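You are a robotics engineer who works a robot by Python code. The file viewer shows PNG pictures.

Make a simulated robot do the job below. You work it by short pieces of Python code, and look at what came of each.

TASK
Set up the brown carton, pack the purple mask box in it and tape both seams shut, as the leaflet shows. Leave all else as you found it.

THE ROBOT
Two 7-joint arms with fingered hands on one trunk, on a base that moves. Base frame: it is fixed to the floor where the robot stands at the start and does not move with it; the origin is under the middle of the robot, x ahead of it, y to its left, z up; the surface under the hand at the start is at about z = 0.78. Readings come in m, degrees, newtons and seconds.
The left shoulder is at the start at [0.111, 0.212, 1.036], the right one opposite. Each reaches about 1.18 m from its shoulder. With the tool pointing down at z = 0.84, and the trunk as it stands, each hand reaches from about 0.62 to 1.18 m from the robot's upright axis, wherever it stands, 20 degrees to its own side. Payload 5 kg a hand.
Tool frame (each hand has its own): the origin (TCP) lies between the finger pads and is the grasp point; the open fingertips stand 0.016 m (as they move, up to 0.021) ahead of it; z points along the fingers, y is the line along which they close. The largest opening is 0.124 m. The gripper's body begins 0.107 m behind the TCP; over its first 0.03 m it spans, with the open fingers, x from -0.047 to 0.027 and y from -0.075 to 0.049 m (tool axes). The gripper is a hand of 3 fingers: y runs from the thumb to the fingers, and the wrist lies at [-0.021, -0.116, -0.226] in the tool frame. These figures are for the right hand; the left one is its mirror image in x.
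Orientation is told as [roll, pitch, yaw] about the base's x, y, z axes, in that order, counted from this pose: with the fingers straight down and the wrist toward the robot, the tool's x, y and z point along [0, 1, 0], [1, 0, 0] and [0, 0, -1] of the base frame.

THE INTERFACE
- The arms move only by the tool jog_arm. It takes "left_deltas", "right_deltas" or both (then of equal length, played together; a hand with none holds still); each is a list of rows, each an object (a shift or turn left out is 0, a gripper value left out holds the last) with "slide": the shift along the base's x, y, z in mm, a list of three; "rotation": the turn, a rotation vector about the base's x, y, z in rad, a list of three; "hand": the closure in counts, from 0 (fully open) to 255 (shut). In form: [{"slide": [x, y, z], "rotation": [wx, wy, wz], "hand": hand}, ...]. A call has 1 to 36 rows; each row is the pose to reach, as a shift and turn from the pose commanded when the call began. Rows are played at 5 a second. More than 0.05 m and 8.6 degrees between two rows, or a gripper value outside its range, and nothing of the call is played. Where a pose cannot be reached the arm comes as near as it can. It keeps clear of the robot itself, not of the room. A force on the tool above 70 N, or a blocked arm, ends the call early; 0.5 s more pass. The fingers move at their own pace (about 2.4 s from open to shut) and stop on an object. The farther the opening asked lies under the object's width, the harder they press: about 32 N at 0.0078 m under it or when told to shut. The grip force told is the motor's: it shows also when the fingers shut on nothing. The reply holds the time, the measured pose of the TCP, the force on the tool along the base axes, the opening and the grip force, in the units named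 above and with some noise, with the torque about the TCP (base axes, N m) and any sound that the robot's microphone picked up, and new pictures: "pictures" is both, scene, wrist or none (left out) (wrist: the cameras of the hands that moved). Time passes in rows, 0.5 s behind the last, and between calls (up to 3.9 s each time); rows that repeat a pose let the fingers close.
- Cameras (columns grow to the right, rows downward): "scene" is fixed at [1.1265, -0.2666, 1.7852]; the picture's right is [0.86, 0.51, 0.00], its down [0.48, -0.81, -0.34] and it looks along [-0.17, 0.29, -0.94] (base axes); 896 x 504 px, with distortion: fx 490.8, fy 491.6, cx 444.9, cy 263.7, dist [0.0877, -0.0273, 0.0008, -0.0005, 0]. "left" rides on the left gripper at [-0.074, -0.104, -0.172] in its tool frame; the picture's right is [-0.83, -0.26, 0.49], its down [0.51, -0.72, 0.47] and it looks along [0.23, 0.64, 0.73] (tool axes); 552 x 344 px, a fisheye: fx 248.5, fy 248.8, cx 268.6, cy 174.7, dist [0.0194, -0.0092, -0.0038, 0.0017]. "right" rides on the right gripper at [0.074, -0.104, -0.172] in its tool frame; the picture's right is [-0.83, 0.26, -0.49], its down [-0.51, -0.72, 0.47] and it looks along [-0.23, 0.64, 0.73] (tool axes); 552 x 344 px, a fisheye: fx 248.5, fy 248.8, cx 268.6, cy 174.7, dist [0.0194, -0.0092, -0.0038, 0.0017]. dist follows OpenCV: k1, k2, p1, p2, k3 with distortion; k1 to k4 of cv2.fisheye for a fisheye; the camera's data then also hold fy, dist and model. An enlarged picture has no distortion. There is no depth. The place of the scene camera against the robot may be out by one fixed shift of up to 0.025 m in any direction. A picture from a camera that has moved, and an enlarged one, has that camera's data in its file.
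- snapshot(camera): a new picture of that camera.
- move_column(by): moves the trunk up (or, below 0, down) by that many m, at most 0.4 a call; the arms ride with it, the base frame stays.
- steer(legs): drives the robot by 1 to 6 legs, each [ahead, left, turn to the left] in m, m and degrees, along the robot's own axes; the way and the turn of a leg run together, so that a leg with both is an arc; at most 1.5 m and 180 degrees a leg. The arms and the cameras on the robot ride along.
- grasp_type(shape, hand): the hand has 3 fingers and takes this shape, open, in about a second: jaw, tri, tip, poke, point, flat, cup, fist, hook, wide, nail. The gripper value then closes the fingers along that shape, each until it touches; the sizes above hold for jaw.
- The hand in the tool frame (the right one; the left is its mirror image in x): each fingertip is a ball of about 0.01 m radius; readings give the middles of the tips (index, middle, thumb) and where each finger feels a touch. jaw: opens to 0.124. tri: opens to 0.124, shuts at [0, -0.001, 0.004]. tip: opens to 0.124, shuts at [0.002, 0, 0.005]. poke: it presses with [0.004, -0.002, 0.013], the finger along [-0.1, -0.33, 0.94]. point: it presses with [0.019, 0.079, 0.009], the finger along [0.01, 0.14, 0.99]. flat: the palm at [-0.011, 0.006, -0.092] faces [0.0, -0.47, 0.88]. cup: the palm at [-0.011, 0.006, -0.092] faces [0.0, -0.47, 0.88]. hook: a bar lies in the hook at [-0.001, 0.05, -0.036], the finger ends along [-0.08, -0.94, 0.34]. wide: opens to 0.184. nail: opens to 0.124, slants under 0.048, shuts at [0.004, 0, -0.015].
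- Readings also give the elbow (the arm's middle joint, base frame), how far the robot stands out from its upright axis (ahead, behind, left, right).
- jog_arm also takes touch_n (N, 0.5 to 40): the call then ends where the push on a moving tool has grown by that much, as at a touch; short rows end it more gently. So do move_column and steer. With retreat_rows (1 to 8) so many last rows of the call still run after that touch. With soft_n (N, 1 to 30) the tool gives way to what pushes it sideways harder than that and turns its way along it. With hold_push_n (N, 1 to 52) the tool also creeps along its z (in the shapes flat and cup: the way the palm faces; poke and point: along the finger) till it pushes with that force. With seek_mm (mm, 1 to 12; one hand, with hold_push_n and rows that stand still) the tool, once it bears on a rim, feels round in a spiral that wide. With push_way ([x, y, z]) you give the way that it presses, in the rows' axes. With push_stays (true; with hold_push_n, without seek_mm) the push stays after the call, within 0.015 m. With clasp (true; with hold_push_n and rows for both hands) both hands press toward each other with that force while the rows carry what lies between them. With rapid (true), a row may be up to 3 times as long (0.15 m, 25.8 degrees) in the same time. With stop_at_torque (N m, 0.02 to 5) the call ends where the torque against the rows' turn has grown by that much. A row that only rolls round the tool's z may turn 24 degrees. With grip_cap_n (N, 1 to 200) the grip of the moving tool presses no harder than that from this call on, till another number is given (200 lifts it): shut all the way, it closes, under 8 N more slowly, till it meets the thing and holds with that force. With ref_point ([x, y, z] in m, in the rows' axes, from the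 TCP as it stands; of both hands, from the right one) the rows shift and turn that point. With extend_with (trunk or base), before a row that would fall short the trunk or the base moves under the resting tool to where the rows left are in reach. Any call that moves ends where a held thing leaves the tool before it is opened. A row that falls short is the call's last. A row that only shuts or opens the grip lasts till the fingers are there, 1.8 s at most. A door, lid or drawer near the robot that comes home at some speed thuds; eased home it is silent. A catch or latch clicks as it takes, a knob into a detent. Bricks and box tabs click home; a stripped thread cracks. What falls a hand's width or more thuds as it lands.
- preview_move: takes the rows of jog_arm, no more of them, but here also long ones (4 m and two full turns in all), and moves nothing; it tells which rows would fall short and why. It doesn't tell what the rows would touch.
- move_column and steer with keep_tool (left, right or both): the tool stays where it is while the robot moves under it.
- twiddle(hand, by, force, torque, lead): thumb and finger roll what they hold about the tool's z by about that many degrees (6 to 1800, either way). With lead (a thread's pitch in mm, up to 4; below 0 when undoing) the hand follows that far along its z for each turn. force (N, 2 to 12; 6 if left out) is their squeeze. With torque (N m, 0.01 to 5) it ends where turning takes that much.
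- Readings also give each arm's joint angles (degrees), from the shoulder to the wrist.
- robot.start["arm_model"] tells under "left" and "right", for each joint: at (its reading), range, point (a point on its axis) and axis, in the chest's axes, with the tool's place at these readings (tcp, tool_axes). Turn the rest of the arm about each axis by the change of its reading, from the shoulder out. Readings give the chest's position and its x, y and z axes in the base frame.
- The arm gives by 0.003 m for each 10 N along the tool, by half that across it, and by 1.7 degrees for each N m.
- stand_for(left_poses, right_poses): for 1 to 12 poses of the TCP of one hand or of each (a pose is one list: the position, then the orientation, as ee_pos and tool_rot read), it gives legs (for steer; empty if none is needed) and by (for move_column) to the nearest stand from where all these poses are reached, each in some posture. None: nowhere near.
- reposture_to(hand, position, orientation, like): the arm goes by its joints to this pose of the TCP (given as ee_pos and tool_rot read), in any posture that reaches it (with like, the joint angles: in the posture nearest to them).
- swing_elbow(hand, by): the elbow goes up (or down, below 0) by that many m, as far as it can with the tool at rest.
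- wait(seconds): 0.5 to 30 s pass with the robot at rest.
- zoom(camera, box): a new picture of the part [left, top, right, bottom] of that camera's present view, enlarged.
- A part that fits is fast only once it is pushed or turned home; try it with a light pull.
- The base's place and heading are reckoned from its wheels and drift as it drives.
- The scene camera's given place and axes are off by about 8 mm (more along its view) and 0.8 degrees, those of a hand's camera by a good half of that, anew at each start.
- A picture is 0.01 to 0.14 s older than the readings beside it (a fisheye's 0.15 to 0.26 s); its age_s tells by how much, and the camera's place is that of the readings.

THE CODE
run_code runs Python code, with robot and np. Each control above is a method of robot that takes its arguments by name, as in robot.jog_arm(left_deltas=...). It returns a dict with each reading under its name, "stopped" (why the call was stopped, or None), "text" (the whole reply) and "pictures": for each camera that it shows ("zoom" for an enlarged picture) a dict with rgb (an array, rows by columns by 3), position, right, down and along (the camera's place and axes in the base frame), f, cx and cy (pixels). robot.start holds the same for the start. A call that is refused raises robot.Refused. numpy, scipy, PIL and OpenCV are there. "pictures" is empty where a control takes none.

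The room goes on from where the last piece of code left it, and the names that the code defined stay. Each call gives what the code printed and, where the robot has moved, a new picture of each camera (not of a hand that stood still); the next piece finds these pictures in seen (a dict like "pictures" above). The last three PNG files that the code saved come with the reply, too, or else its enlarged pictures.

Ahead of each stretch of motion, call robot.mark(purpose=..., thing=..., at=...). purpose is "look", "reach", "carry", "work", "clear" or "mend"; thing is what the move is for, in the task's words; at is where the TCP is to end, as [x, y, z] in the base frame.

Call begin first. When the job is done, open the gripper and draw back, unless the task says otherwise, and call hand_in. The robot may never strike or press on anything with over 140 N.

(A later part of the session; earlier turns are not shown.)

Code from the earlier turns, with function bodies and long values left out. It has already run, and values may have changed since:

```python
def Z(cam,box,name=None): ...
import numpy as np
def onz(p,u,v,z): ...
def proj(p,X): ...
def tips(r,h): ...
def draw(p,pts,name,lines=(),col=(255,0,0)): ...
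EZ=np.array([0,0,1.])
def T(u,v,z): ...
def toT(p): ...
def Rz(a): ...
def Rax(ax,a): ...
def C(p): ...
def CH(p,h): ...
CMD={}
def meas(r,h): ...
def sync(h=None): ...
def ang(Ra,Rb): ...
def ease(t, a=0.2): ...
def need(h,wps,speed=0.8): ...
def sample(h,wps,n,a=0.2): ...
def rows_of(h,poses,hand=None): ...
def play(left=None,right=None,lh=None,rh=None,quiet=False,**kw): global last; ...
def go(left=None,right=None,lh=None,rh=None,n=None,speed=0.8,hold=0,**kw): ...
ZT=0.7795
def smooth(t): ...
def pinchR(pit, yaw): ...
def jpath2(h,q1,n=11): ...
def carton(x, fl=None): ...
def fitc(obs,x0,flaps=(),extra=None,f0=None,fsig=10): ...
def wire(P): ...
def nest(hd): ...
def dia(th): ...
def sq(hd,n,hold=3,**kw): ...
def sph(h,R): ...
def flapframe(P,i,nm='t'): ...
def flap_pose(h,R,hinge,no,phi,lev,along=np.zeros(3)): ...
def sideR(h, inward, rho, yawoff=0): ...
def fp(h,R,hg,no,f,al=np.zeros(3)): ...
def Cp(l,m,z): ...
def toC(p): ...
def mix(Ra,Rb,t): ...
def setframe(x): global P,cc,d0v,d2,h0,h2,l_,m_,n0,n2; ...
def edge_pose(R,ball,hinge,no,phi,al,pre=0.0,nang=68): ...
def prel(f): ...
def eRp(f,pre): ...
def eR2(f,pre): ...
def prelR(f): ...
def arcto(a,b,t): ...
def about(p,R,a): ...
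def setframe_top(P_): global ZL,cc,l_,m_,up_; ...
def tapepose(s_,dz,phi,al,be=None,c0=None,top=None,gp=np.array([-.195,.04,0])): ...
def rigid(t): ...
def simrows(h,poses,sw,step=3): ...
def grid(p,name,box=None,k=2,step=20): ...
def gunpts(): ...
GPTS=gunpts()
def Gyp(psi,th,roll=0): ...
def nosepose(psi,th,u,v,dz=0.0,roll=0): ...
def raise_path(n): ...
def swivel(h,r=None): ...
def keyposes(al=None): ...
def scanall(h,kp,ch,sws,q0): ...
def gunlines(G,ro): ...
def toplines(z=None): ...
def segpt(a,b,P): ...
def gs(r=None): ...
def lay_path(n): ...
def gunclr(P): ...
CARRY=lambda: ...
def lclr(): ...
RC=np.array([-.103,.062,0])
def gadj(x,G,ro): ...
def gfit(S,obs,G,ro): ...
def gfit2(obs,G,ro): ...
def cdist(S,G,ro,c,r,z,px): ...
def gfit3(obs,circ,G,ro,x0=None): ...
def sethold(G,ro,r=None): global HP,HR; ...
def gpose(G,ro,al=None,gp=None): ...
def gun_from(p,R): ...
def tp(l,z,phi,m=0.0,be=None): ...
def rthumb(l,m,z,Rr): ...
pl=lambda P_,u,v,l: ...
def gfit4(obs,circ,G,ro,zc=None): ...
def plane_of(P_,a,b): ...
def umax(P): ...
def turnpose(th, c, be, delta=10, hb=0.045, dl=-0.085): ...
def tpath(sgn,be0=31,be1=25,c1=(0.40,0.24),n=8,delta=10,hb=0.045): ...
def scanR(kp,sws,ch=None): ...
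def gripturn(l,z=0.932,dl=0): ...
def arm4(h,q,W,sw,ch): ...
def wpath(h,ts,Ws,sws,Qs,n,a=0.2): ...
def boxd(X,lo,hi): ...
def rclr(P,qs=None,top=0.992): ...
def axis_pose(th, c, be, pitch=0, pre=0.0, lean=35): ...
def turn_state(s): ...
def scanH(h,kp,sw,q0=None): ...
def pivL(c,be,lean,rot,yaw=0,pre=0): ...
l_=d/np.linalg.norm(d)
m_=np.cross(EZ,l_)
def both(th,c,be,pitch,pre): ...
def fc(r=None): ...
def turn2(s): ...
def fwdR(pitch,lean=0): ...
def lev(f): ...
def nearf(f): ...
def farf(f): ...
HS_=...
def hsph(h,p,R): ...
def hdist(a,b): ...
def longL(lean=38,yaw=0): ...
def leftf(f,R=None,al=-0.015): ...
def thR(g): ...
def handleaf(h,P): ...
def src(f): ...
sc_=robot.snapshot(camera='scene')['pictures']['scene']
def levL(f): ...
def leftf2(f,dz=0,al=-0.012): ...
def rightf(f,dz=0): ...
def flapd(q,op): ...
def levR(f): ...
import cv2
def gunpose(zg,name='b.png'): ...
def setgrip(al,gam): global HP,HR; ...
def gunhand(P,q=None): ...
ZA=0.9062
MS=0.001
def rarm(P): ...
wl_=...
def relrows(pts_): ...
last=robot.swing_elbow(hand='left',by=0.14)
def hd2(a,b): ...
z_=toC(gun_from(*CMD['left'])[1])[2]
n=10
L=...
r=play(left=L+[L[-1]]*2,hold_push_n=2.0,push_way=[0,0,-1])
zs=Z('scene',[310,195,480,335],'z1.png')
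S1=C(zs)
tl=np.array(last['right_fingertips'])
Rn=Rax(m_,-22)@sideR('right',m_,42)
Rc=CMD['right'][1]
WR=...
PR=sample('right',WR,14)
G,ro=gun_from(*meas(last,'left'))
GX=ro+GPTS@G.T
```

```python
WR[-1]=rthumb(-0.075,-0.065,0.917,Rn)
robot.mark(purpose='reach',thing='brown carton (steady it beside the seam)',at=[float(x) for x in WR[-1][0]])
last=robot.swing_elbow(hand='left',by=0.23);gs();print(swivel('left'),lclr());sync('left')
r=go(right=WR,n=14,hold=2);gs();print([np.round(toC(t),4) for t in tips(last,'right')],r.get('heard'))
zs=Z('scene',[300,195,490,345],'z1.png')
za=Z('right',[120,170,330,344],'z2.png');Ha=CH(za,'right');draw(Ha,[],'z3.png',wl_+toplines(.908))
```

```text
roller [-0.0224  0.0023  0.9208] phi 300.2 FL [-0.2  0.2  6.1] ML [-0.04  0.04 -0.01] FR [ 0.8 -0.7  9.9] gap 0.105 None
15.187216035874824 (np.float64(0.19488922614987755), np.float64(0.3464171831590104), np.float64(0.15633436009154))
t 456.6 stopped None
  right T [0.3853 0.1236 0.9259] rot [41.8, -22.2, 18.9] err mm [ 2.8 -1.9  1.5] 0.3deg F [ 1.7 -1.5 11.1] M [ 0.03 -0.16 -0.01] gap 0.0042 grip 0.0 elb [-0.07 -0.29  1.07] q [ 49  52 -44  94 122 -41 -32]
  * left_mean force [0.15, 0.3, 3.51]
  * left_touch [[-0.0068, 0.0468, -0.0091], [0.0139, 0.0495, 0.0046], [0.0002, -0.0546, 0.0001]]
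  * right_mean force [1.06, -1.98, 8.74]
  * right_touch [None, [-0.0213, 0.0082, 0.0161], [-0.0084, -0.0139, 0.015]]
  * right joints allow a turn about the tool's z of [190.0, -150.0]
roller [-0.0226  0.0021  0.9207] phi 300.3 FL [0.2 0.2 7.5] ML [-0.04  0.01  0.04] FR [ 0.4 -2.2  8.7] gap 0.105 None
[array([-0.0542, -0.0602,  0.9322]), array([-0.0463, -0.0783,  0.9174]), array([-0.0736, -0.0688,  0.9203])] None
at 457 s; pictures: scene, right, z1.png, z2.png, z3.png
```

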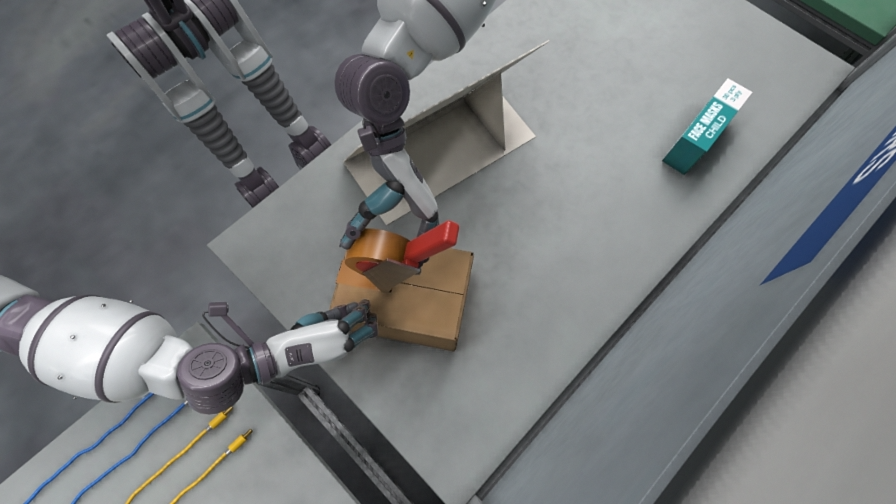

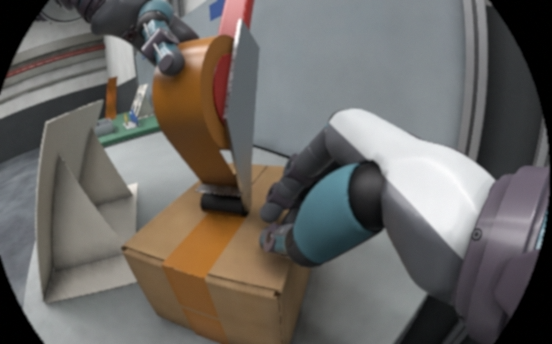

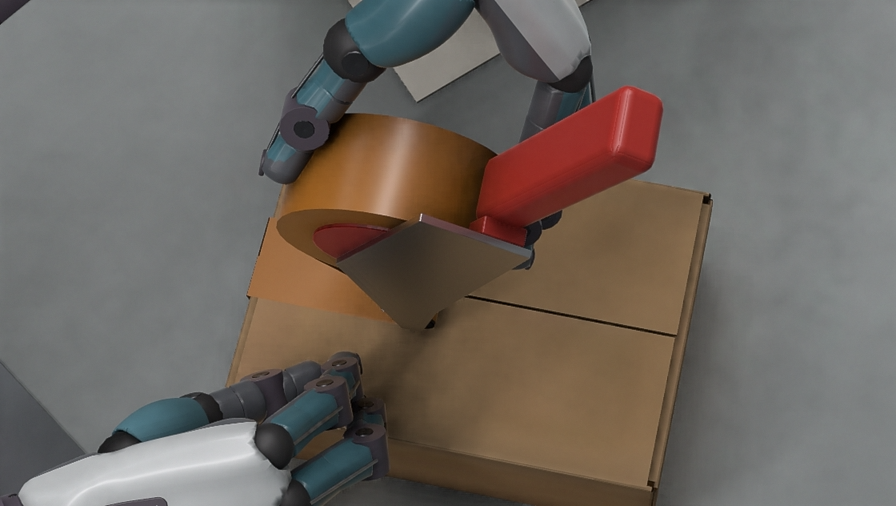

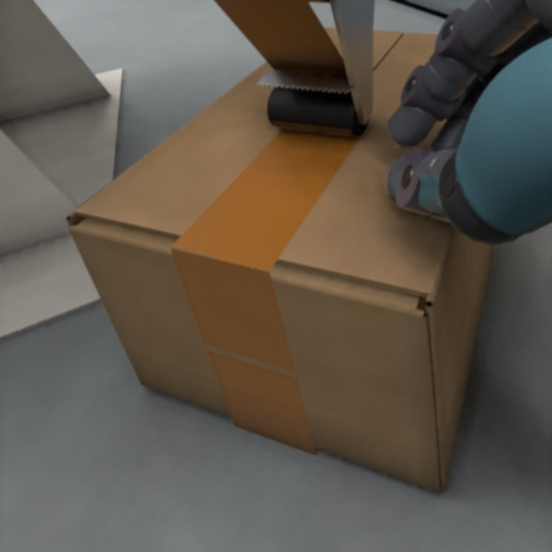

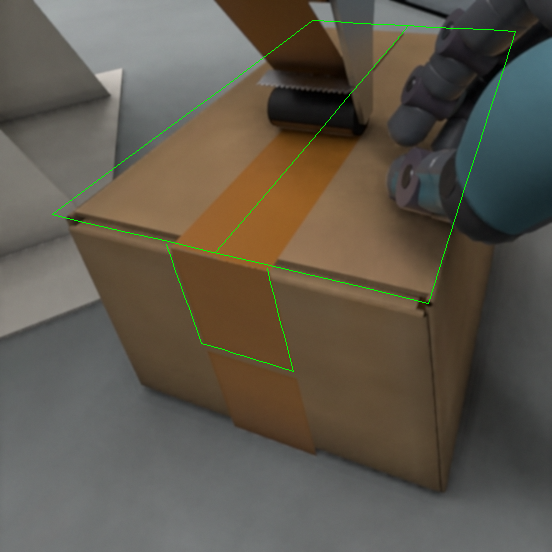

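```python
S1=C(zs);print('far edge',[np.round(toC(onz(S1,*px,0.904)),4) for px in((687,335),(711,206),(660,482))],'flap end',[np.round(toC(onz(S1,*px,0.908)),4) for px in((676,333),(673,338))],'seam',np.round(toC(onz(S1,470,296,0.908)),4))
robot.mark(purpose='work',thing='tape on top seam',at=[float(x) for x in tp(.11,.921,322,m=MS)[0]])
sync('left');c_=toC(gun_from(*CMD['left'])[1])
n=14;L=relrows([(c_[0]+(0.110-c_[0])*s,c_[2],300.3+22*smooth(s),c_[1]+(0.001-c_[1])*s) for s in ease(np.arange(1,n+1)/n,0.2)])
pv=robot.preview_move(left_deltas=rows_of('left',L))['text'];print(pv,gunhand(L).min())
if 'every row' in pv:
    r=play(left=L+[L[-1]]*2,hold_push_n=2.0,push_way=[0,0,-1]);gs();print(r.get('heard'),swivel('left'),lclr())
    G,ro=gun_from(*meas(last,'left'))
    zs=Z('scene',[400,225,560,345]);S1=C(zs);draw(S1,[],'z1.png',gunlines(G,ro)+toplines(0.908))
    zz=Z('scene',[430,270,490,320],'z2.png')
    zb=Z('right',[170,110,330,290],'z3.png')
```

```text
far edge [array([0.1233, 0.0028, 0.904 ]), array([0.123, 0.081, 0.904]), array([ 0.1237, -0.0814,  0.904 ])] flap end [array([0.1171, 0.0016, 0.908 ]), array([ 0.116 , -0.0016,  0.908 ])] seam [-0.0002  0.0002  0.908 ]
every row is in reach
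left fingertips at the last pose, as now bent (base frame): [[1.115, -0.02, 0.985], [1.097, -0.008, 0.979], [1.038, -0.042, 1.078]] 0.027
t 459.9 stopped None
  left T [0.5293 0.3076 1.032 ] rot [-41.1, 51.0, 20.9] err mm [0. 0. 0.] 0.8deg F [0.5 0.  2.9] M [-0.27  0.32  0.  ] gap 0.1051 grip 32.8 elb [0.16 0.77 1.31] q [ 107   39 -102   87  102  -47  108]
  * left_mean force [0.15, 0.32, 2.4]
  * left_touch [[-0.0075, 0.0473, -0.0091], [0.0162, 0.0506, 0.0047], [-0.001, -0.0544, 0.0016]]
  * right_mean force [1.9, -0.27, 9.13]
  * right_touch [None, [-0.0215, 0.0071, 0.015], [-0.0084, -0.0146, 0.0153]]
  * left joints allow a turn about the tool's z of [50.0, -120.0]
  * heard rip, rip, rip
roller [0.1087 0.0012 0.9213] phi 322.9 FL [0.2 0.3 6.4] ML [-0.05  0.42  0.  ] FR [ 1.7 -0.9  9.1] gap 0.1051 None
rip, rip, rip 8.797760965189672 (np.float64(0.2267169502924931), np.float64(0.30070500826050633), np.float64(0.2851191236762614))
at 460 s; pictures: scene, left, z1.png, z2.png, z3.png
```

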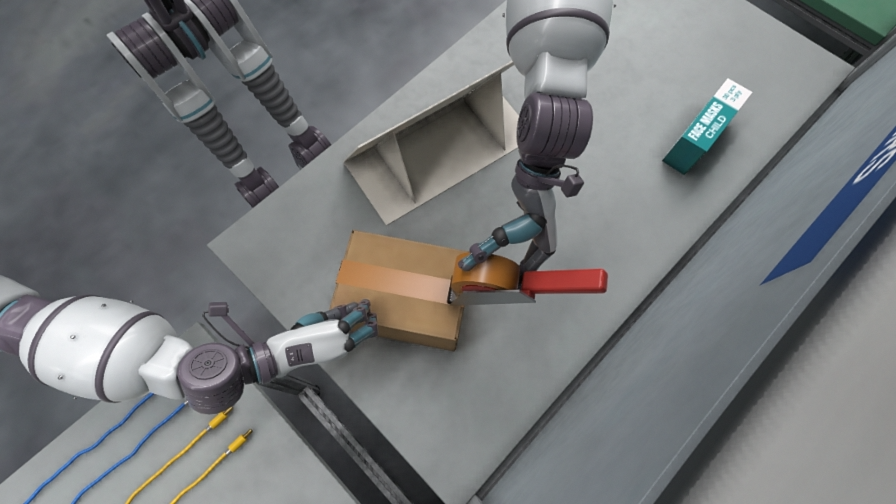

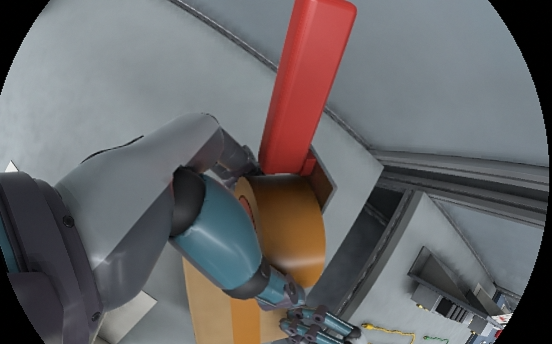

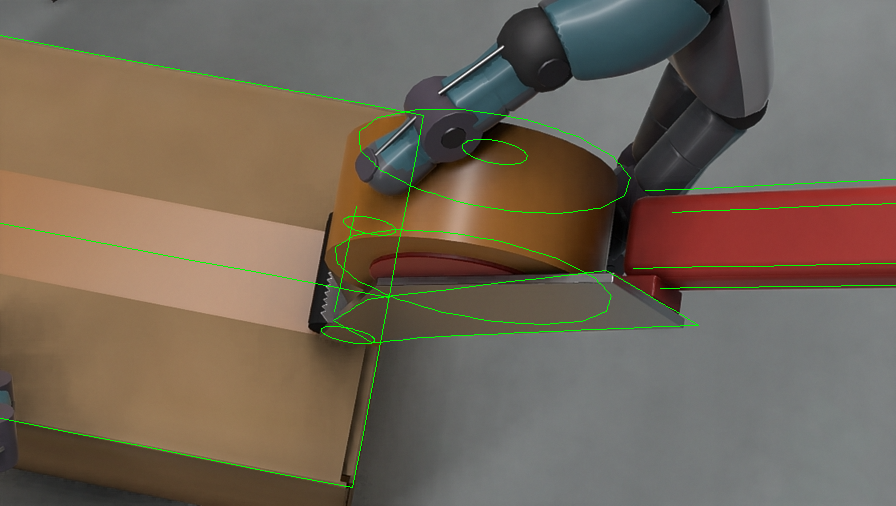

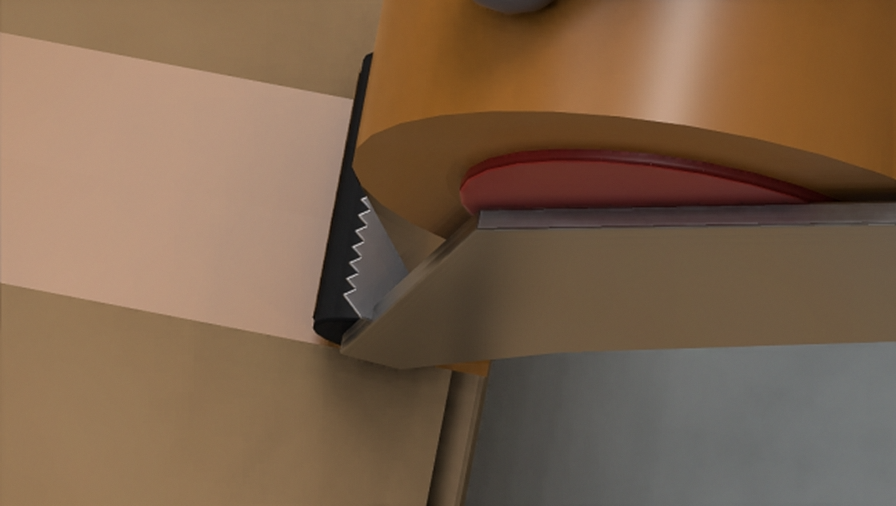

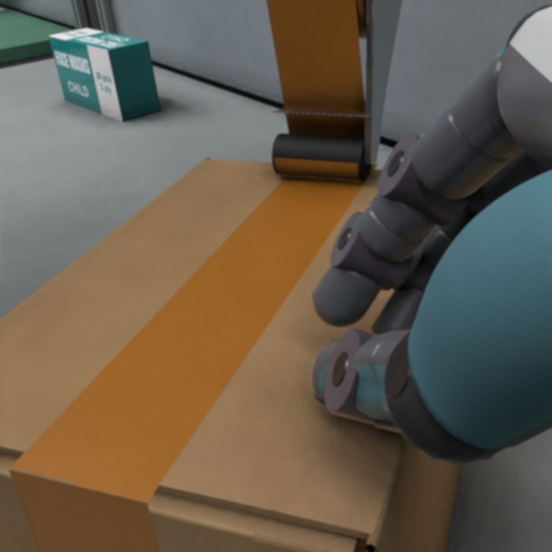

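```python
Sz=C(zz);Hb=CH(zb,'right')
f,(G2,r2)=gfit4([(S1,'py',(612,280),.002),(S1,'my',(684,324),.002)],
 [(S1,RC,.0535,-.024,[(325,255),(345,240),(390,235),(470,240),(540,255)],.001),(S1,RC,.0535,.024,[(347,135),(365,120),(560,135),(600,155)],.001),
  (Sz,(0,0),.012,-.025,[(314,327),(325,319),(325,340),(350,318)],.0005),(Sz,(0,0),.012,.025,[(362,62),(371,53)],.0005)],G,ro,0.9205)
print(np.round(f.x,4),np.round(f.fun,1),toC(r2),toC(ro));print(np.round(np.array([l_,m_,EZ])@G2,3))
draw(Sz,[],'z3.png',gunlines(G2,r2));draw(S1,[],'z1.png',gunlines(G2,r2));draw(Hb,[],'z2.png',gunlines(G2,r2)+toplines(.908))
print('far edge',toC(onz(Sz,488,380,0.903)),toC(onz(Sz,464,500,0.903)),'tape end',toC(onz(Sz,489,368,0.909)),'flap end',toC(onz(Sz,450,375,0.908)))
```

```text
[ 1.6552  0.0037  0.001  -1.5505  0.6281 -0.0003] [-1.6 -1.5 -0.8 -0.5  0.6  0.3 -0.2  0.1  0.6  0.7  0.8 -0.2 -0.3 -0.7 -0.5  0.9 -0.4 -0.4  1.5  0.5  0.2  0.3 -0.4  0.1 -0.1] [0.1018 0.0015 0.9212] [0.1087 0.0012 0.9213]
[[-0.815 -0.58  -0.021]
 [-0.011 -0.021  1.   ]
 [-0.58   0.815  0.011]]
far edge [ 0.1237 -0.0231  0.903 ] [ 0.1235 -0.0462  0.903 ] tape end [ 0.1235 -0.0224  0.909 ] flap end [ 0.1167 -0.0248  0.908 ]
at 460 s; pictures: z3.png, z1.png, z2.png
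```

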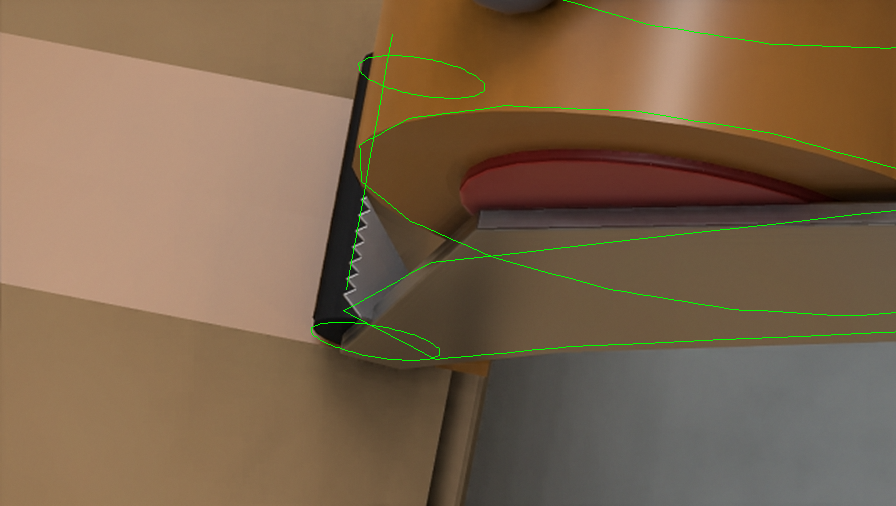

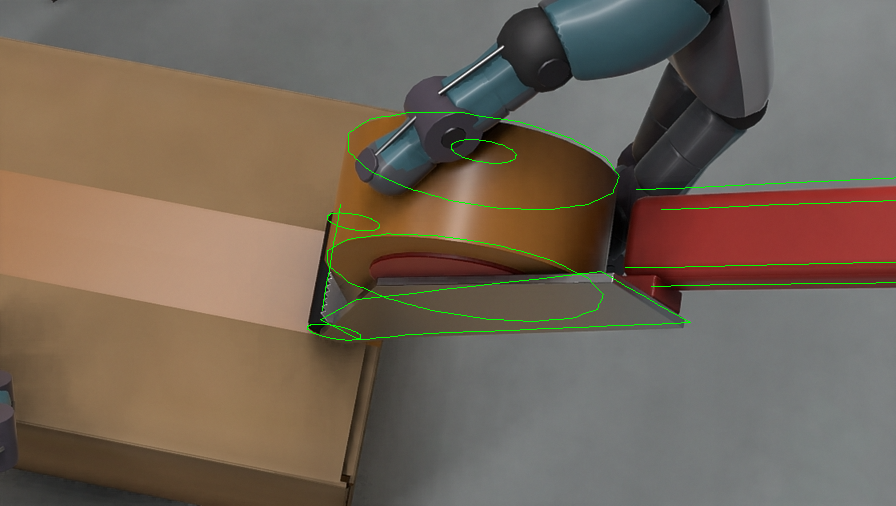

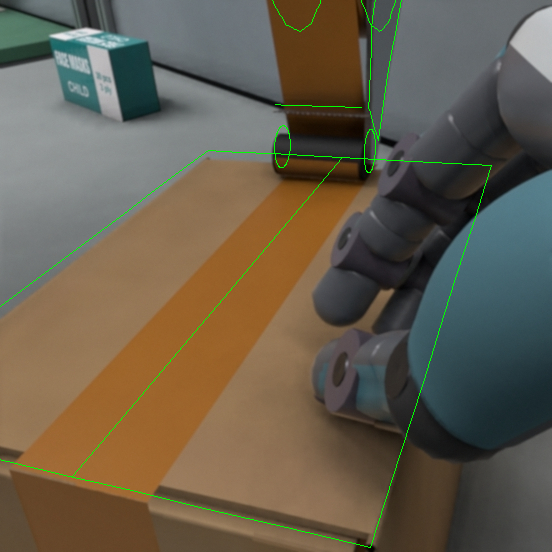

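```python
sethold(G2,r2);sync('left')
robot.mark(purpose='work',thing='tape on top seam, far end wall',at=[float(x) for x in tp(.1355,.855,338,m=MS)[0]])
L=relrows([(.106,.9214,326),(.112,.9217,328),(.119,.9225,330.5),(.126,.922,333),(.132,.9185,335.5),(.136,.9125,338),(.1365,.9065,339.5),(.1345,.902,339.5),(.1315,.9005,339.5),(.130,.900,339.5),(.130,.900,339.5),(.130,.900,339.5)])
pv=robot.preview_move(left_deltas=rows_of('left',L))['text'];print(pv,umax(L))
if 'every row' in pv and umax(L)<0.76:
    r=play(left=L);gs();print(r.get('heard'),swivel('left'),lclr())
    G,ro=gun_from(*meas(last,'left'))
    zs=Z('scene',[430,235,590,355]);S1=C(zs);draw(S1,[],'z1.png',gunlines(G,ro)+toplines(0.908))
    zz=Z('scene',[440,270,500,320],'z2.png')
```

```text
every row is in reach
left fingertips at the last pose, as now bent (base frame): [[1.155, -0.007, 0.935], [1.136, 0.006, 0.933], [1.104, -0.02, 1.045]] 0.7418153626097931
t 462.4 stopped None
  left T [0.5756 0.3398 0.9898] rot [-39.4, 64.9, 22.9] err mm [ 0.4  2.2 -2.7] 1.2deg F [ 2.6  1.8 -3.5] M [ 0.17 -0.22 -0.01] gap 0.1061 grip 32.4 elb [0.18 0.74 1.26] q [ 99  34 -94  67 119 -58  91]
  * left_mean force [3.1, 1.35, -3.88]
  * left_touch [[-0.0079, 0.0495, -0.0089], [0.0156, 0.0522, 0.0054], [0.0005, -0.0527, -0.0004]]
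  * right_mean force [0.0, -0.09, 11.09]
  * right_touch [None, [-0.0215, 0.0075, 0.0145], [-0.0089, -0.0143, 0.0147]]
  * left joints allow a turn about the tool's z of [140.0, -50.0]
roller [0.1332 0.0027 0.8959] phi 338.5 FL [3.4 0.3 0.1] ML [ 0.02 -0.27 -0.01] FR [-0.  -0.1 11.1] gap 0.1061 None
None 3.900420274808909 (np.float64(0.18095979098039938), np.float64(0.23723578387471406), np.float64(0.32543725107722593))
at 462 s; pictures: scene, left, z1.png, z2.png
```

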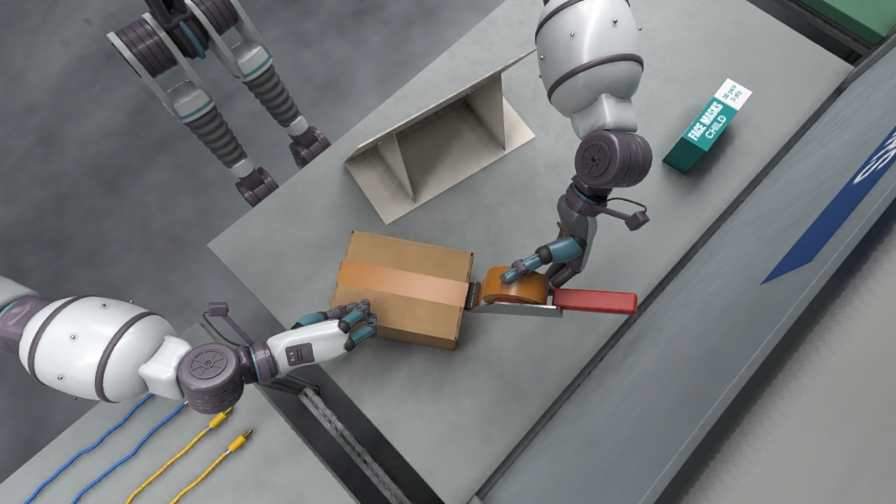

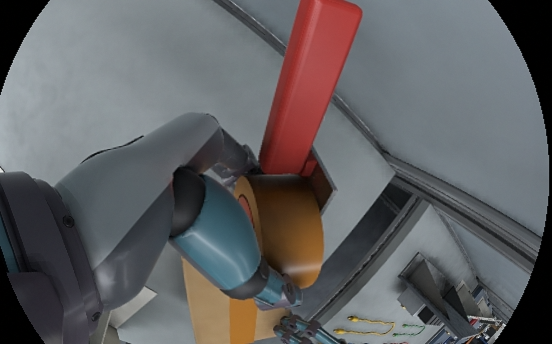

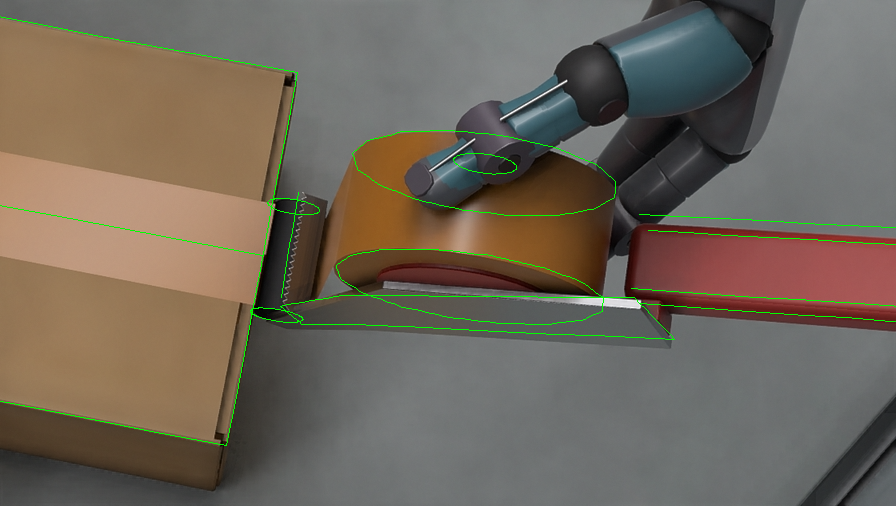

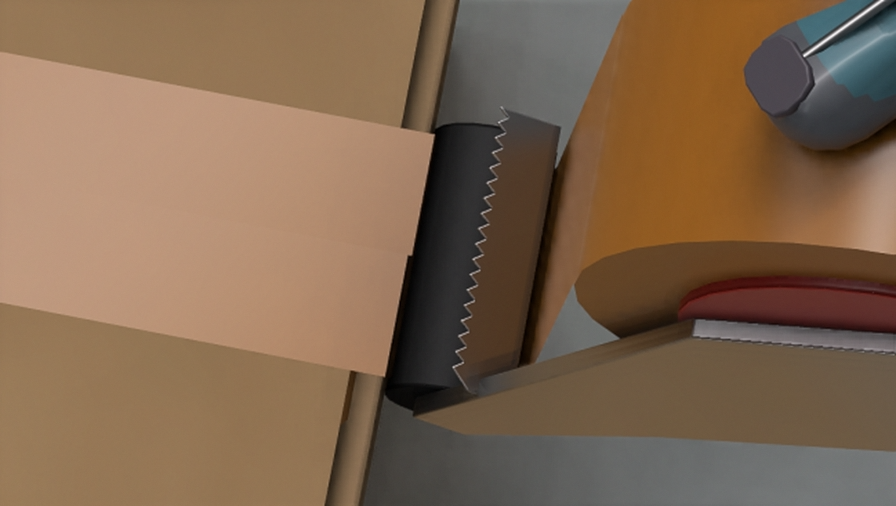

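```python
p0,R0=CMD['left'];c_=toC(gun_from(*meas(last,'left'))[1]);dz=0.855-c_[2]
L=[(p0-l_*0.001,R0),(p0-l_*0.0017,R0),(p0-l_*0.0017,R0)]+[(p0-l_*0.0017+EZ*dz*s,R0) for s in ease(np.arange(1,9)/8,0.22)]
r=play(left=L+[L[-1]]*2,hold_push_n=4.6,push_way=[float(x) for x in -l_]);gs();print(r.get('heard'),swivel('left'),lclr())
G,ro=gun_from(*meas(last,'left'))
zs=Z('scene',[430,235,590,355]);S1=C(zs);draw(S1,[],'z1.png',gunlines(G,ro)+toplines(0.908))
zz=Z('scene',[440,270,500,320],'z2.png')
zl=Z('left',[180,255,320,344],'z3.png')
```

```text
t 465.3 stopped None
  left T [0.5749 0.3381 0.9492] rot [-39.4, 64.6, 23.1] err mm [0. 0. 0.] 0.0deg F [ 3.5  2.3 -4.2] M [ 0.25 -0.32 -0.05] gap 0.1055 grip 32.6 elb [0.18 0.73 1.23] q [ 96  33 -94  65 118 -56  89]
  * left_mean force [4.16, 1.83, -3.86]
  * left_touch [[-0.0069, 0.0486, -0.0098], [0.0151, 0.0524, 0.0046], [-0.0013, -0.0519, 0.0018]]
  * right_mean force [-1.62, -0.5, 11.35]
  * right_touch [None, [-0.0205, 0.0075, 0.0156], [-0.0081, -0.015, 0.0152]]
  * left joints allow a turn about the tool's z of [130.0, -50.0]
  * heard rip, rip
roller [0.1322 0.0014 0.8548] phi 338.2 FL [4.5 0.4 0.1] ML [ 0.03 -0.4  -0.05] FR [-1.7  0.1 11.4] gap 0.1055 None
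rip, rip 3.446224979478662 (np.float64(0.15232503693954869), np.float64(0.21624878080518276), np.float64(0.31216531739815956))
at 465 s; pictures: scene, left, z1.png, z2.png, z3.png
```

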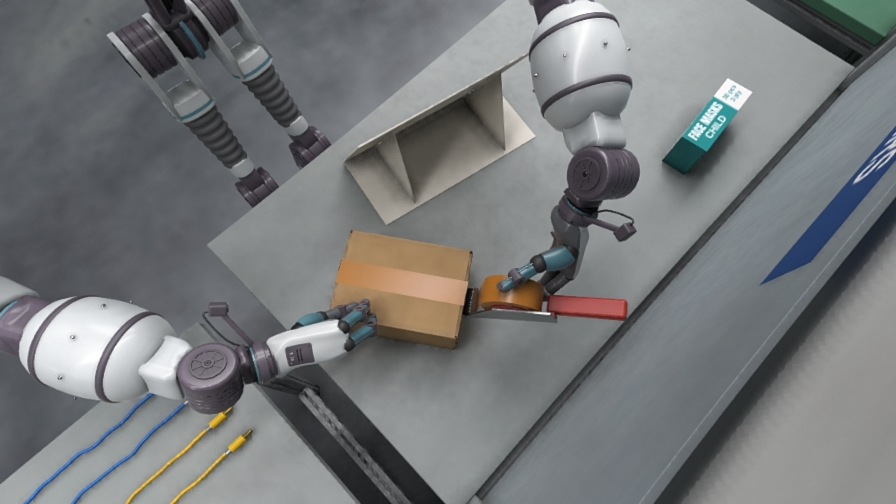

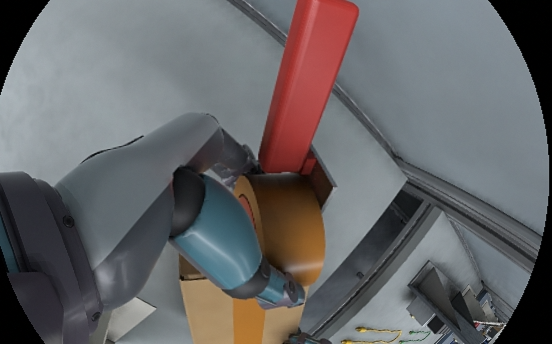

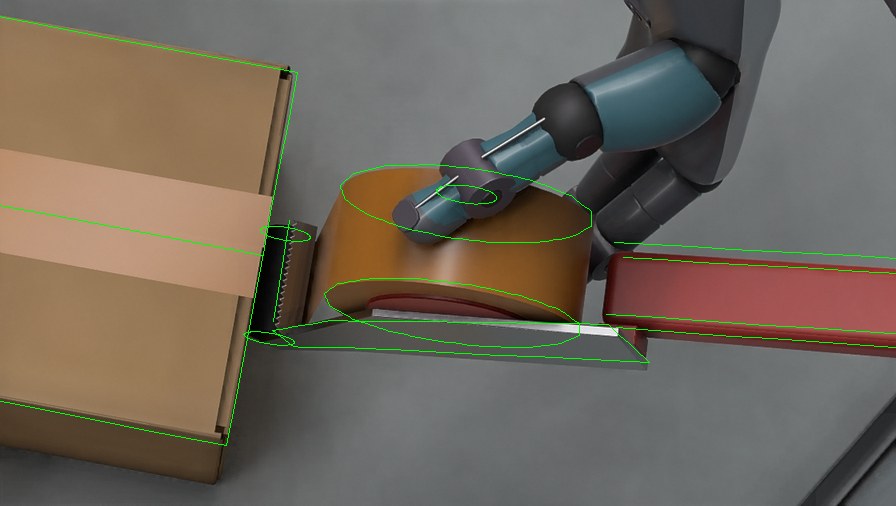

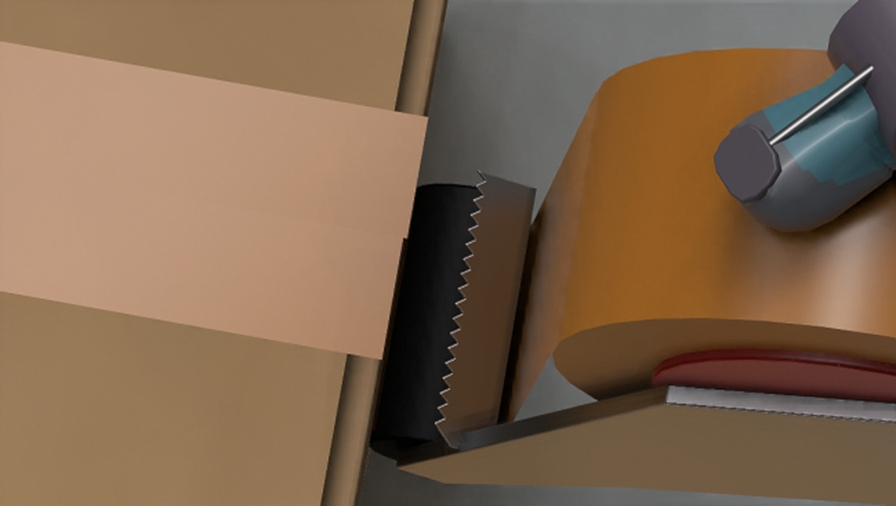

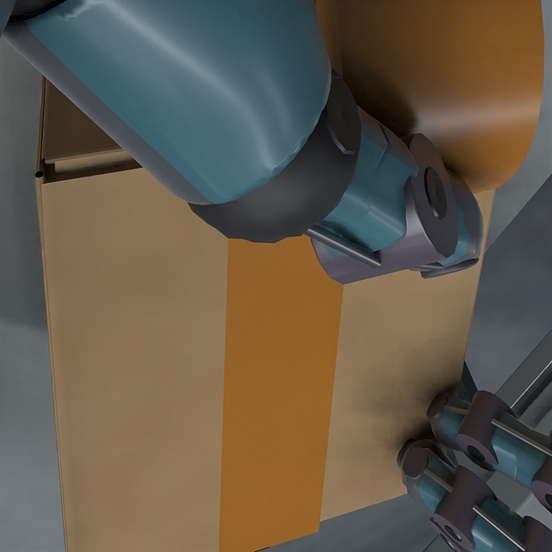

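```python
robot.mark(purpose='work',thing='cut the tape',at=[float(x) for x in tp(.133,.854,311)[0]])
c_=toC(gun_from(*meas(last,'left'))[1])
L=relrows([(c_[0]+0.0015*s,c_[2]-0.001*s,338.2-27*s) for s in ease(np.arange(1,9)/8,0.2)])
r=play(left=L);gs();print(r.get('heard'),swivel('left'),lclr())
if 'snap' in str(r.get('heard')):
    robot.mark(purpose='clear',thing='tape gun',at=[float(x) for x in tp(.185,.885,314)[0]])
    r=go(left=[tp(0.152,0.858,311,m=0.001),tp(0.185,0.885,314,m=-0.004)],n=5);gs();print(r.get('heard'),swivel('left'),lclr())
zl=Z('left',[150,235,320,344],'z2.png');H1=CH(zl,'left')
zz=Z('scene',[440,265,500,335],'z1.png')
```

```text
t 467.4 stopped None
  left T [0.5316 0.3092 0.9745] rot [-41.5, 38.4, 21.1] err mm [-1.4 -1.4 -0.1] 0.8deg F [ 1.5  0.8 -4.1] M [ 0.08 -0.1  -0.04] gap 0.1067 grip 32.3 elb [0.16 0.76 1.31] q [ 107   38 -108   91   81  -40  120]
  * left_touch [[-0.0068, 0.0501, -0.0108], [0.015, 0.0539, 0.0046], [0.0001, -0.0508, 0.001]]
  * right_touch [None, [-0.0203, 0.0068, 0.0155], [-0.0083, -0.0143, 0.0145]]
  * left joints allow a turn about the tool's z of [360.0, -120.0]
  * heard snap
roller [0.1302 0.0015 0.8541] phi 311.9 FL [ 1.7 -0.2 -0.1] ML [ 0.01 -0.13 -0.04] FR [-0.9  0.3  9.7] gap 0.1067 None
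snap 13.074342218167853 (np.float64(0.19232564297488597), np.float64(0.2944169823881289), np.float64(0.23907081333269306))
t 468.9 stopped None
  left T [0.5819 0.3353 1.0046] rot [-42.0, 41.5, 18.4] err mm [-2.2 -1.7  0.4] 1.2deg F [ 0.8  0.2 -4.2] M [-0.01  0.04 -0.03] gap 0.1064 grip 31.9 elb [0.17 0.75 1.3 ] q [ 106   37 -103   80   96  -44  101]
  * left_touch [[-0.0077, 0.0507, -0.0113], [0.0147, 0.0536, 0.0052], [-0.0004, -0.0502, 0.0017]]
  * right_touch [None, [-0.0215, 0.0074, 0.0154], [-0.0085, -0.0139, 0.0148]]
  * left joints allow a turn about the tool's z of [150.0, -90.0]
roller [ 0.18   -0.0037  0.8861] phi 315.0 FL [ 0.8 -0.3 -0.2] ML [ 0.01  0.04 -0.03] FR [-1.   1.3  9.1] gap 0.1064 None
None 9.948032007807893 (np.float64(0.21507643205012006), np.float64(0.28552192660694126), np.float64(0.30100289757436527))
at 469 s; pictures: scene, left, z2.png, z1.png
```

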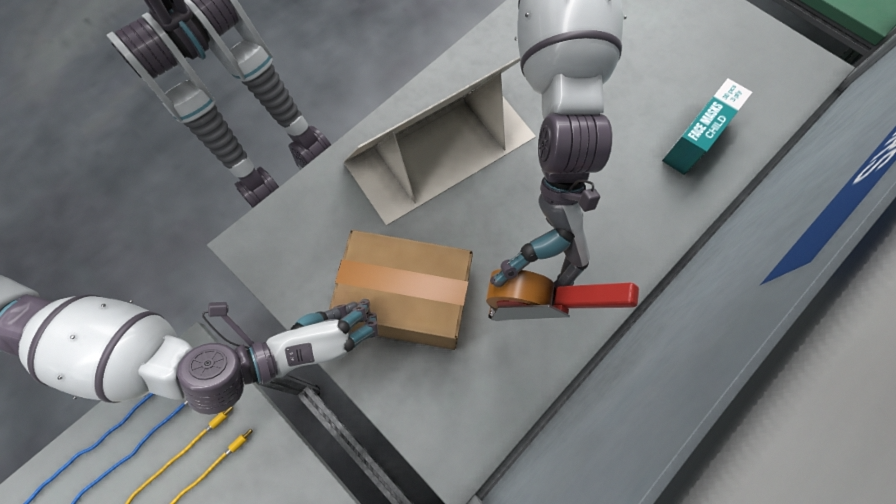

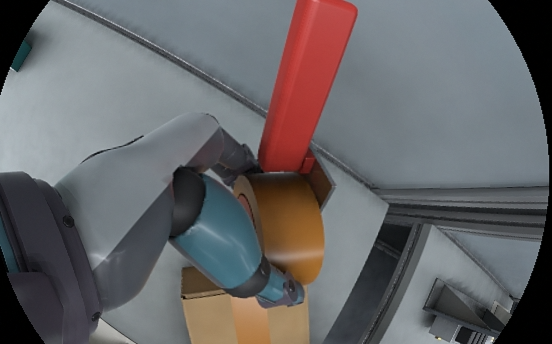

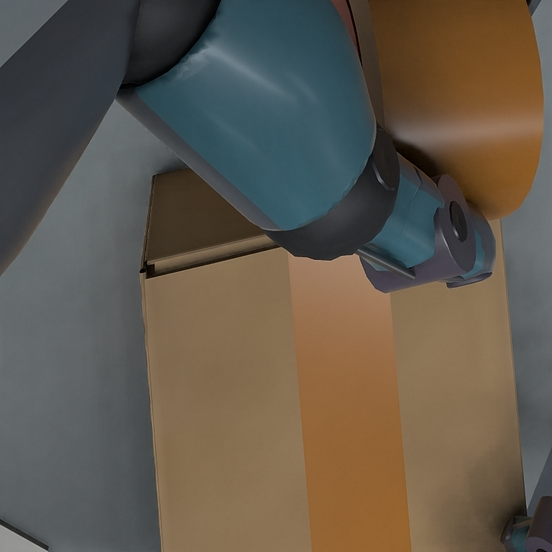

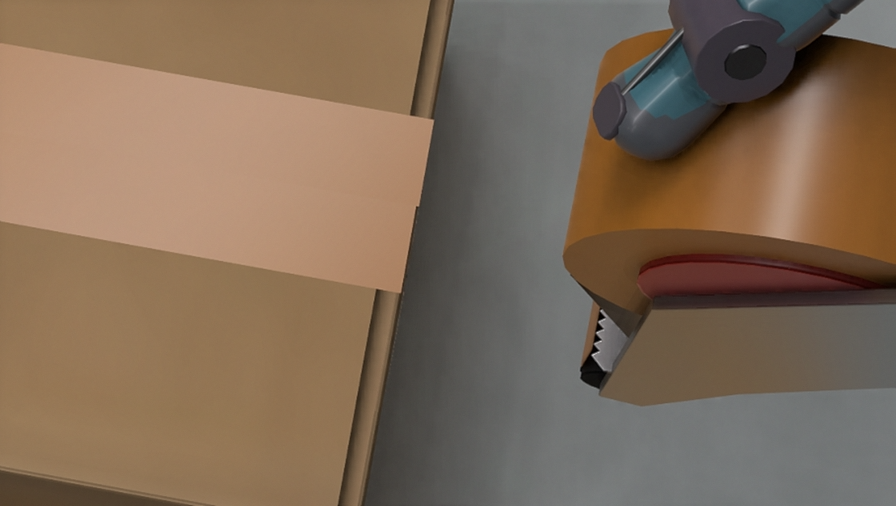

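```python
sl=robot.snapshot(camera='left')['pictures']['left'];H0=CH(sl,'left');pm,Rm=meas(last,'left')
camloc={k:Rm.T@(np.array(H0[k])-(pm if k=='position' else 0)) for k in('position','right','down','along')}
def camat(p,R):
    d=dict(H0);d.update({k:R@v+(p if k=='position' else 0) for k,v in camloc.items()});return d
poly=np.array([(0,175),(60,183),(205,113),(235,135),(260,145),(300,0),(358,0),(315,145),(336,185),(325,215),(324,270),(303,288),(300,308),(262,308),(228,296),(170,238),(110,305),(85,344),(0,344)],np.float32)
leg=[Cp(.1235,m,z) for m in(-.022,.026) for z in(.909,.849,.80)]
def vis(q):
    c=camat(*q);px=np.array([proj(c,x) for x in leg]);return np.round(px).astype(int).tolist(),[int(cv2.pointPolygonTest(poly,(float(u),float(v)),True)<-2 and 0<v<342 and u<520) for u,v in px],np.round(toC(c['position']),2)
for l,m,z,ph in((.18,0,.886,315),(.19,.06,.92,312),(.2,.1,.93,312),(.21,.14,.94,310),(.22,.14,.93,315),(.22,.18,.94,312),(.2,.18,.95,305)):
    q=tp(l,z,ph,m=m);print((l,m,z,ph),np.round(toT(Cp(l,m,z)),2),'%.3f'%umax([q]),*vis(q))
```

```text
(0.18, 0, 0.886, 315) [0.55 0.32 0.89] 0.716 [[267, 284], [255, 270], [247, 261], [231, 289], [224, 274], [220, 264]] [0, 0, 0, 0, 0, 0] [0.26 0.07 1.21]
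(0.19, 0.06, 0.92, 312) [0.53 0.37 0.92] 0.681 [[298, 275], [284, 266], [274, 260], [268, 281], [257, 271], [250, 264]] [0, 0, 0, 0, 0, 0] [0.25 0.13 1.25]
(0.2, 0.1, 0.93, 312) [0.51 0.41 0.93] 0.668 [[318, 274], [302, 266], [292, 260], [291, 280], [278, 271], [269, 264]] [0, 0, 0, 0, 0, 0] [0.26 0.17 1.26]
(0.21, 0.14, 0.94, 310) [0.5  0.45 0.94] 0.647 [[336, 274], [319, 267], [308, 263], [312, 280], [297, 272], [287, 267]] [1, 0, 0, 0, 0, 0] [0.26 0.21 1.27]
(0.22, 0.14, 0.93, 315) [0.51 0.45 0.93] 0.673 [[337, 279], [320, 269], [308, 262], [313, 285], [298, 274], [287, 266]] [1, 0, 0, 1, 0, 0] [0.3  0.21 1.26]
(0.22, 0.18, 0.94, 312) [0.48 0.49 0.94] 0.640 [[353, 273], [336, 266], [323, 261], [331, 279], [315, 271], [304, 265]] [1, 1, 0, 1, 0, 0] [0.28 0.25 1.27]
(0.2, 0.18, 0.95, 305) [0.47 0.48 0.95] 0.599 [[353, 265], [336, 262], [324, 260], [331, 271], [315, 267], [304, 264]] [1, 1, 0, 1, 0, 0] [0.22 0.25 1.28]
at 469 s; pictures: none, as the robot has not moved
```

```python
print([np.round(toT(onz(C(sc_),*px,ZT)),3) for px in((387,222),(535,135))])
best=None
for psi,roll in((104,32),(100,28),(104,38),(96,28)):
    q=gpose(Gyp(psi,90,roll),T(0.505,0.56,0.945));print(psi,roll,*vis(q))
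W1=[tp(0.215,0.92,312,m=0.06),gpose(Gyp(104,90,32),T(0.505,0.56,0.945))]
P1=sample('left',W1,need('left',W1)+1);A=np.array(list(gunclr(P1)));print(len(P1),A[:,1:].min(0),umax(P1),handleaf('left',P1));simrows('left',P1,0,step=3)
print(robot.preview_move(left_deltas=rows_of('left',P1))['text'])
```

```text
[array([0.237, 0.313, 0.78 ]), array([0.326, 0.719, 0.78 ])]
104 32 [[384, 286], [365, 283], [351, 281], [365, 295], [347, 291], [334, 288]] [1, 1, 1, 1, 1, 1] [0.29 0.3  1.28]
100 28 [[389, 277], [369, 277], [356, 277], [371, 287], [352, 286], [339, 285]] [1, 1, 1, 1, 1, 1] [0.27 0.3  1.28]
104 38 [[379, 283], [360, 278], [347, 274], [360, 292], [343, 285], [330, 280]] [1, 1, 1, 1, 1, 1] [0.32 0.29 1.28]
96 28 [[390, 266], [371, 267], [357, 268], [373, 278], [354, 278], [341, 277]] [1, 1, 1, 1, 1, 1] [0.27 0.3  1.28]
11 [0.097 0.106 0.276 0.053 0.193] 0.7178140890380162 0.1874522569712462
0 [ 98  38 -90  80  87 -50 102] tcp [0.58 0.34 1.01] wrist [0.5  0.49 1.2 ] elb [0.16 0.76 1.26] clr 0.19 0.30
3 [100  45 -89  85  88 -52  99] tcp [0.57 0.41 1.04] wrist [0.48 0.55 1.23] elb [0.12 0.81 1.28] clr 0.21 0.29
6 [101  54 -88  90  88 -52  92] tcp [0.54 0.49 1.06] wrist [0.45 0.63 1.25] elb [0.08 0.86 1.29] clr 0.22 0.26
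9 [100  62 -87  94  89 -51  84] tcp [0.52 0.56 1.07] wrist [0.41 0.69 1.26] elb [0.02 0.9  1.29] clr 0.23 0.23
10 [ 99  63 -86  94  89 -50  83] tcp [0.51 0.57 1.07] wrist [0.41 0.7  1.26] elb [0.02 0.91 1.29] clr 0.23 0.22
every row is in reach
left fingertips at the last pose, as now bent (base frame): [[1.177, 0.233, 1.039], [1.164, 0.25, 1.027], [1.071, 0.215, 1.096]]
at 469 s; pictures: scene
```

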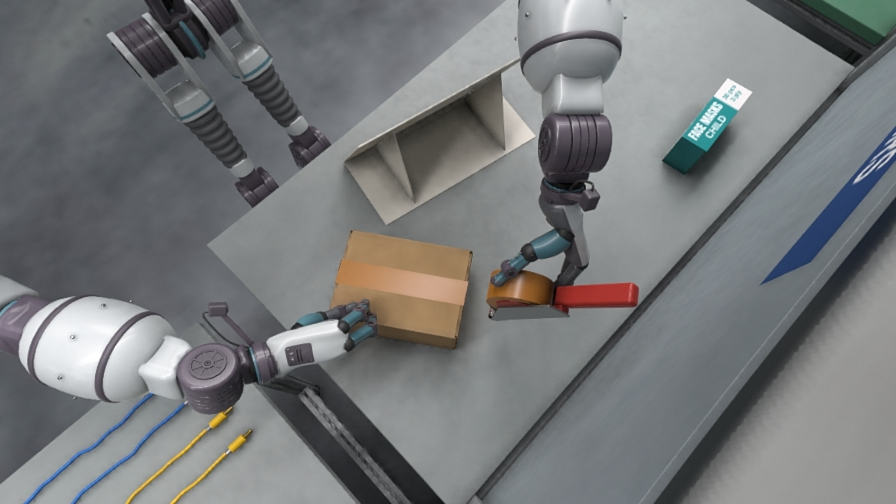

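```python
Gh=Rz(3);roh=np.array([1.140,0.727,0.8085])-Gh@RC
robot.mark(purpose='carry',thing='tape gun (back to its place)',at=[float(x) for x in gpose(Gh,roh)[0]])
W1=[tp(0.205,0.915,312,m=0.06),gpose(Gyp(102,90,32),T(0.505,0.55,0.945))]
P1=sample('left',W1,10)
r=play(left=P1);gs();print(swivel('left'),lclr())
zl=Z('left',[305,235,405,335],'z2.png');H1=CH(zl,'left')
fw_=[(Cp(.1235,-.022,.849),Cp(.1235,.026,.849)),(Cp(.1235,-.022,.849),Cp(.1235,-.022,.909)),(Cp(.1235,.026,.849),Cp(.1235,.026,.909))]
draw(H1,[],'z3.png',fw_)
zs=Z('scene',[310,205,500,365],'z1.png')
```

```text
t 471.4 stopped None
  left T [0.5091 0.5562 1.0706] rot [-41.8, 29.4, 11.8] err mm [-3.3 -0.6  1.7] 1.0deg F [ 0.7 -0.6 -4.3] M [-0.02  0.05  0.02] gap 0.1064 grip 31.9 elb [0.03 0.9  1.33] q [ 111   61 -101   94   97  -46   80]
  * left_touch [[-0.0083, 0.0504, -0.0108], [0.0153, 0.0534, 0.0053], [0.0, -0.0513, 0.0018]]
  * right_touch [None, [-0.0211, 0.0069, 0.0155], [-0.0088, -0.0152, 0.0149]]
  * left joints allow a turn about the tool's z of [170.0, -140.0]
roller [0.2658 0.2224 0.9468] phi 302.7 FL [ 0.2 -0.8 -0.3] ML [0.01 0.05 0.02] FR [-1.4 -1.3 11. ] gap 0.1064 None
7.29877726555218 (np.float64(0.23439749550596037), np.float64(0.42389384051345685), np.float64(0.2250091585858024))
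at 471 s; pictures: scene, right, left, z2.png, z3.png, z1.png
```

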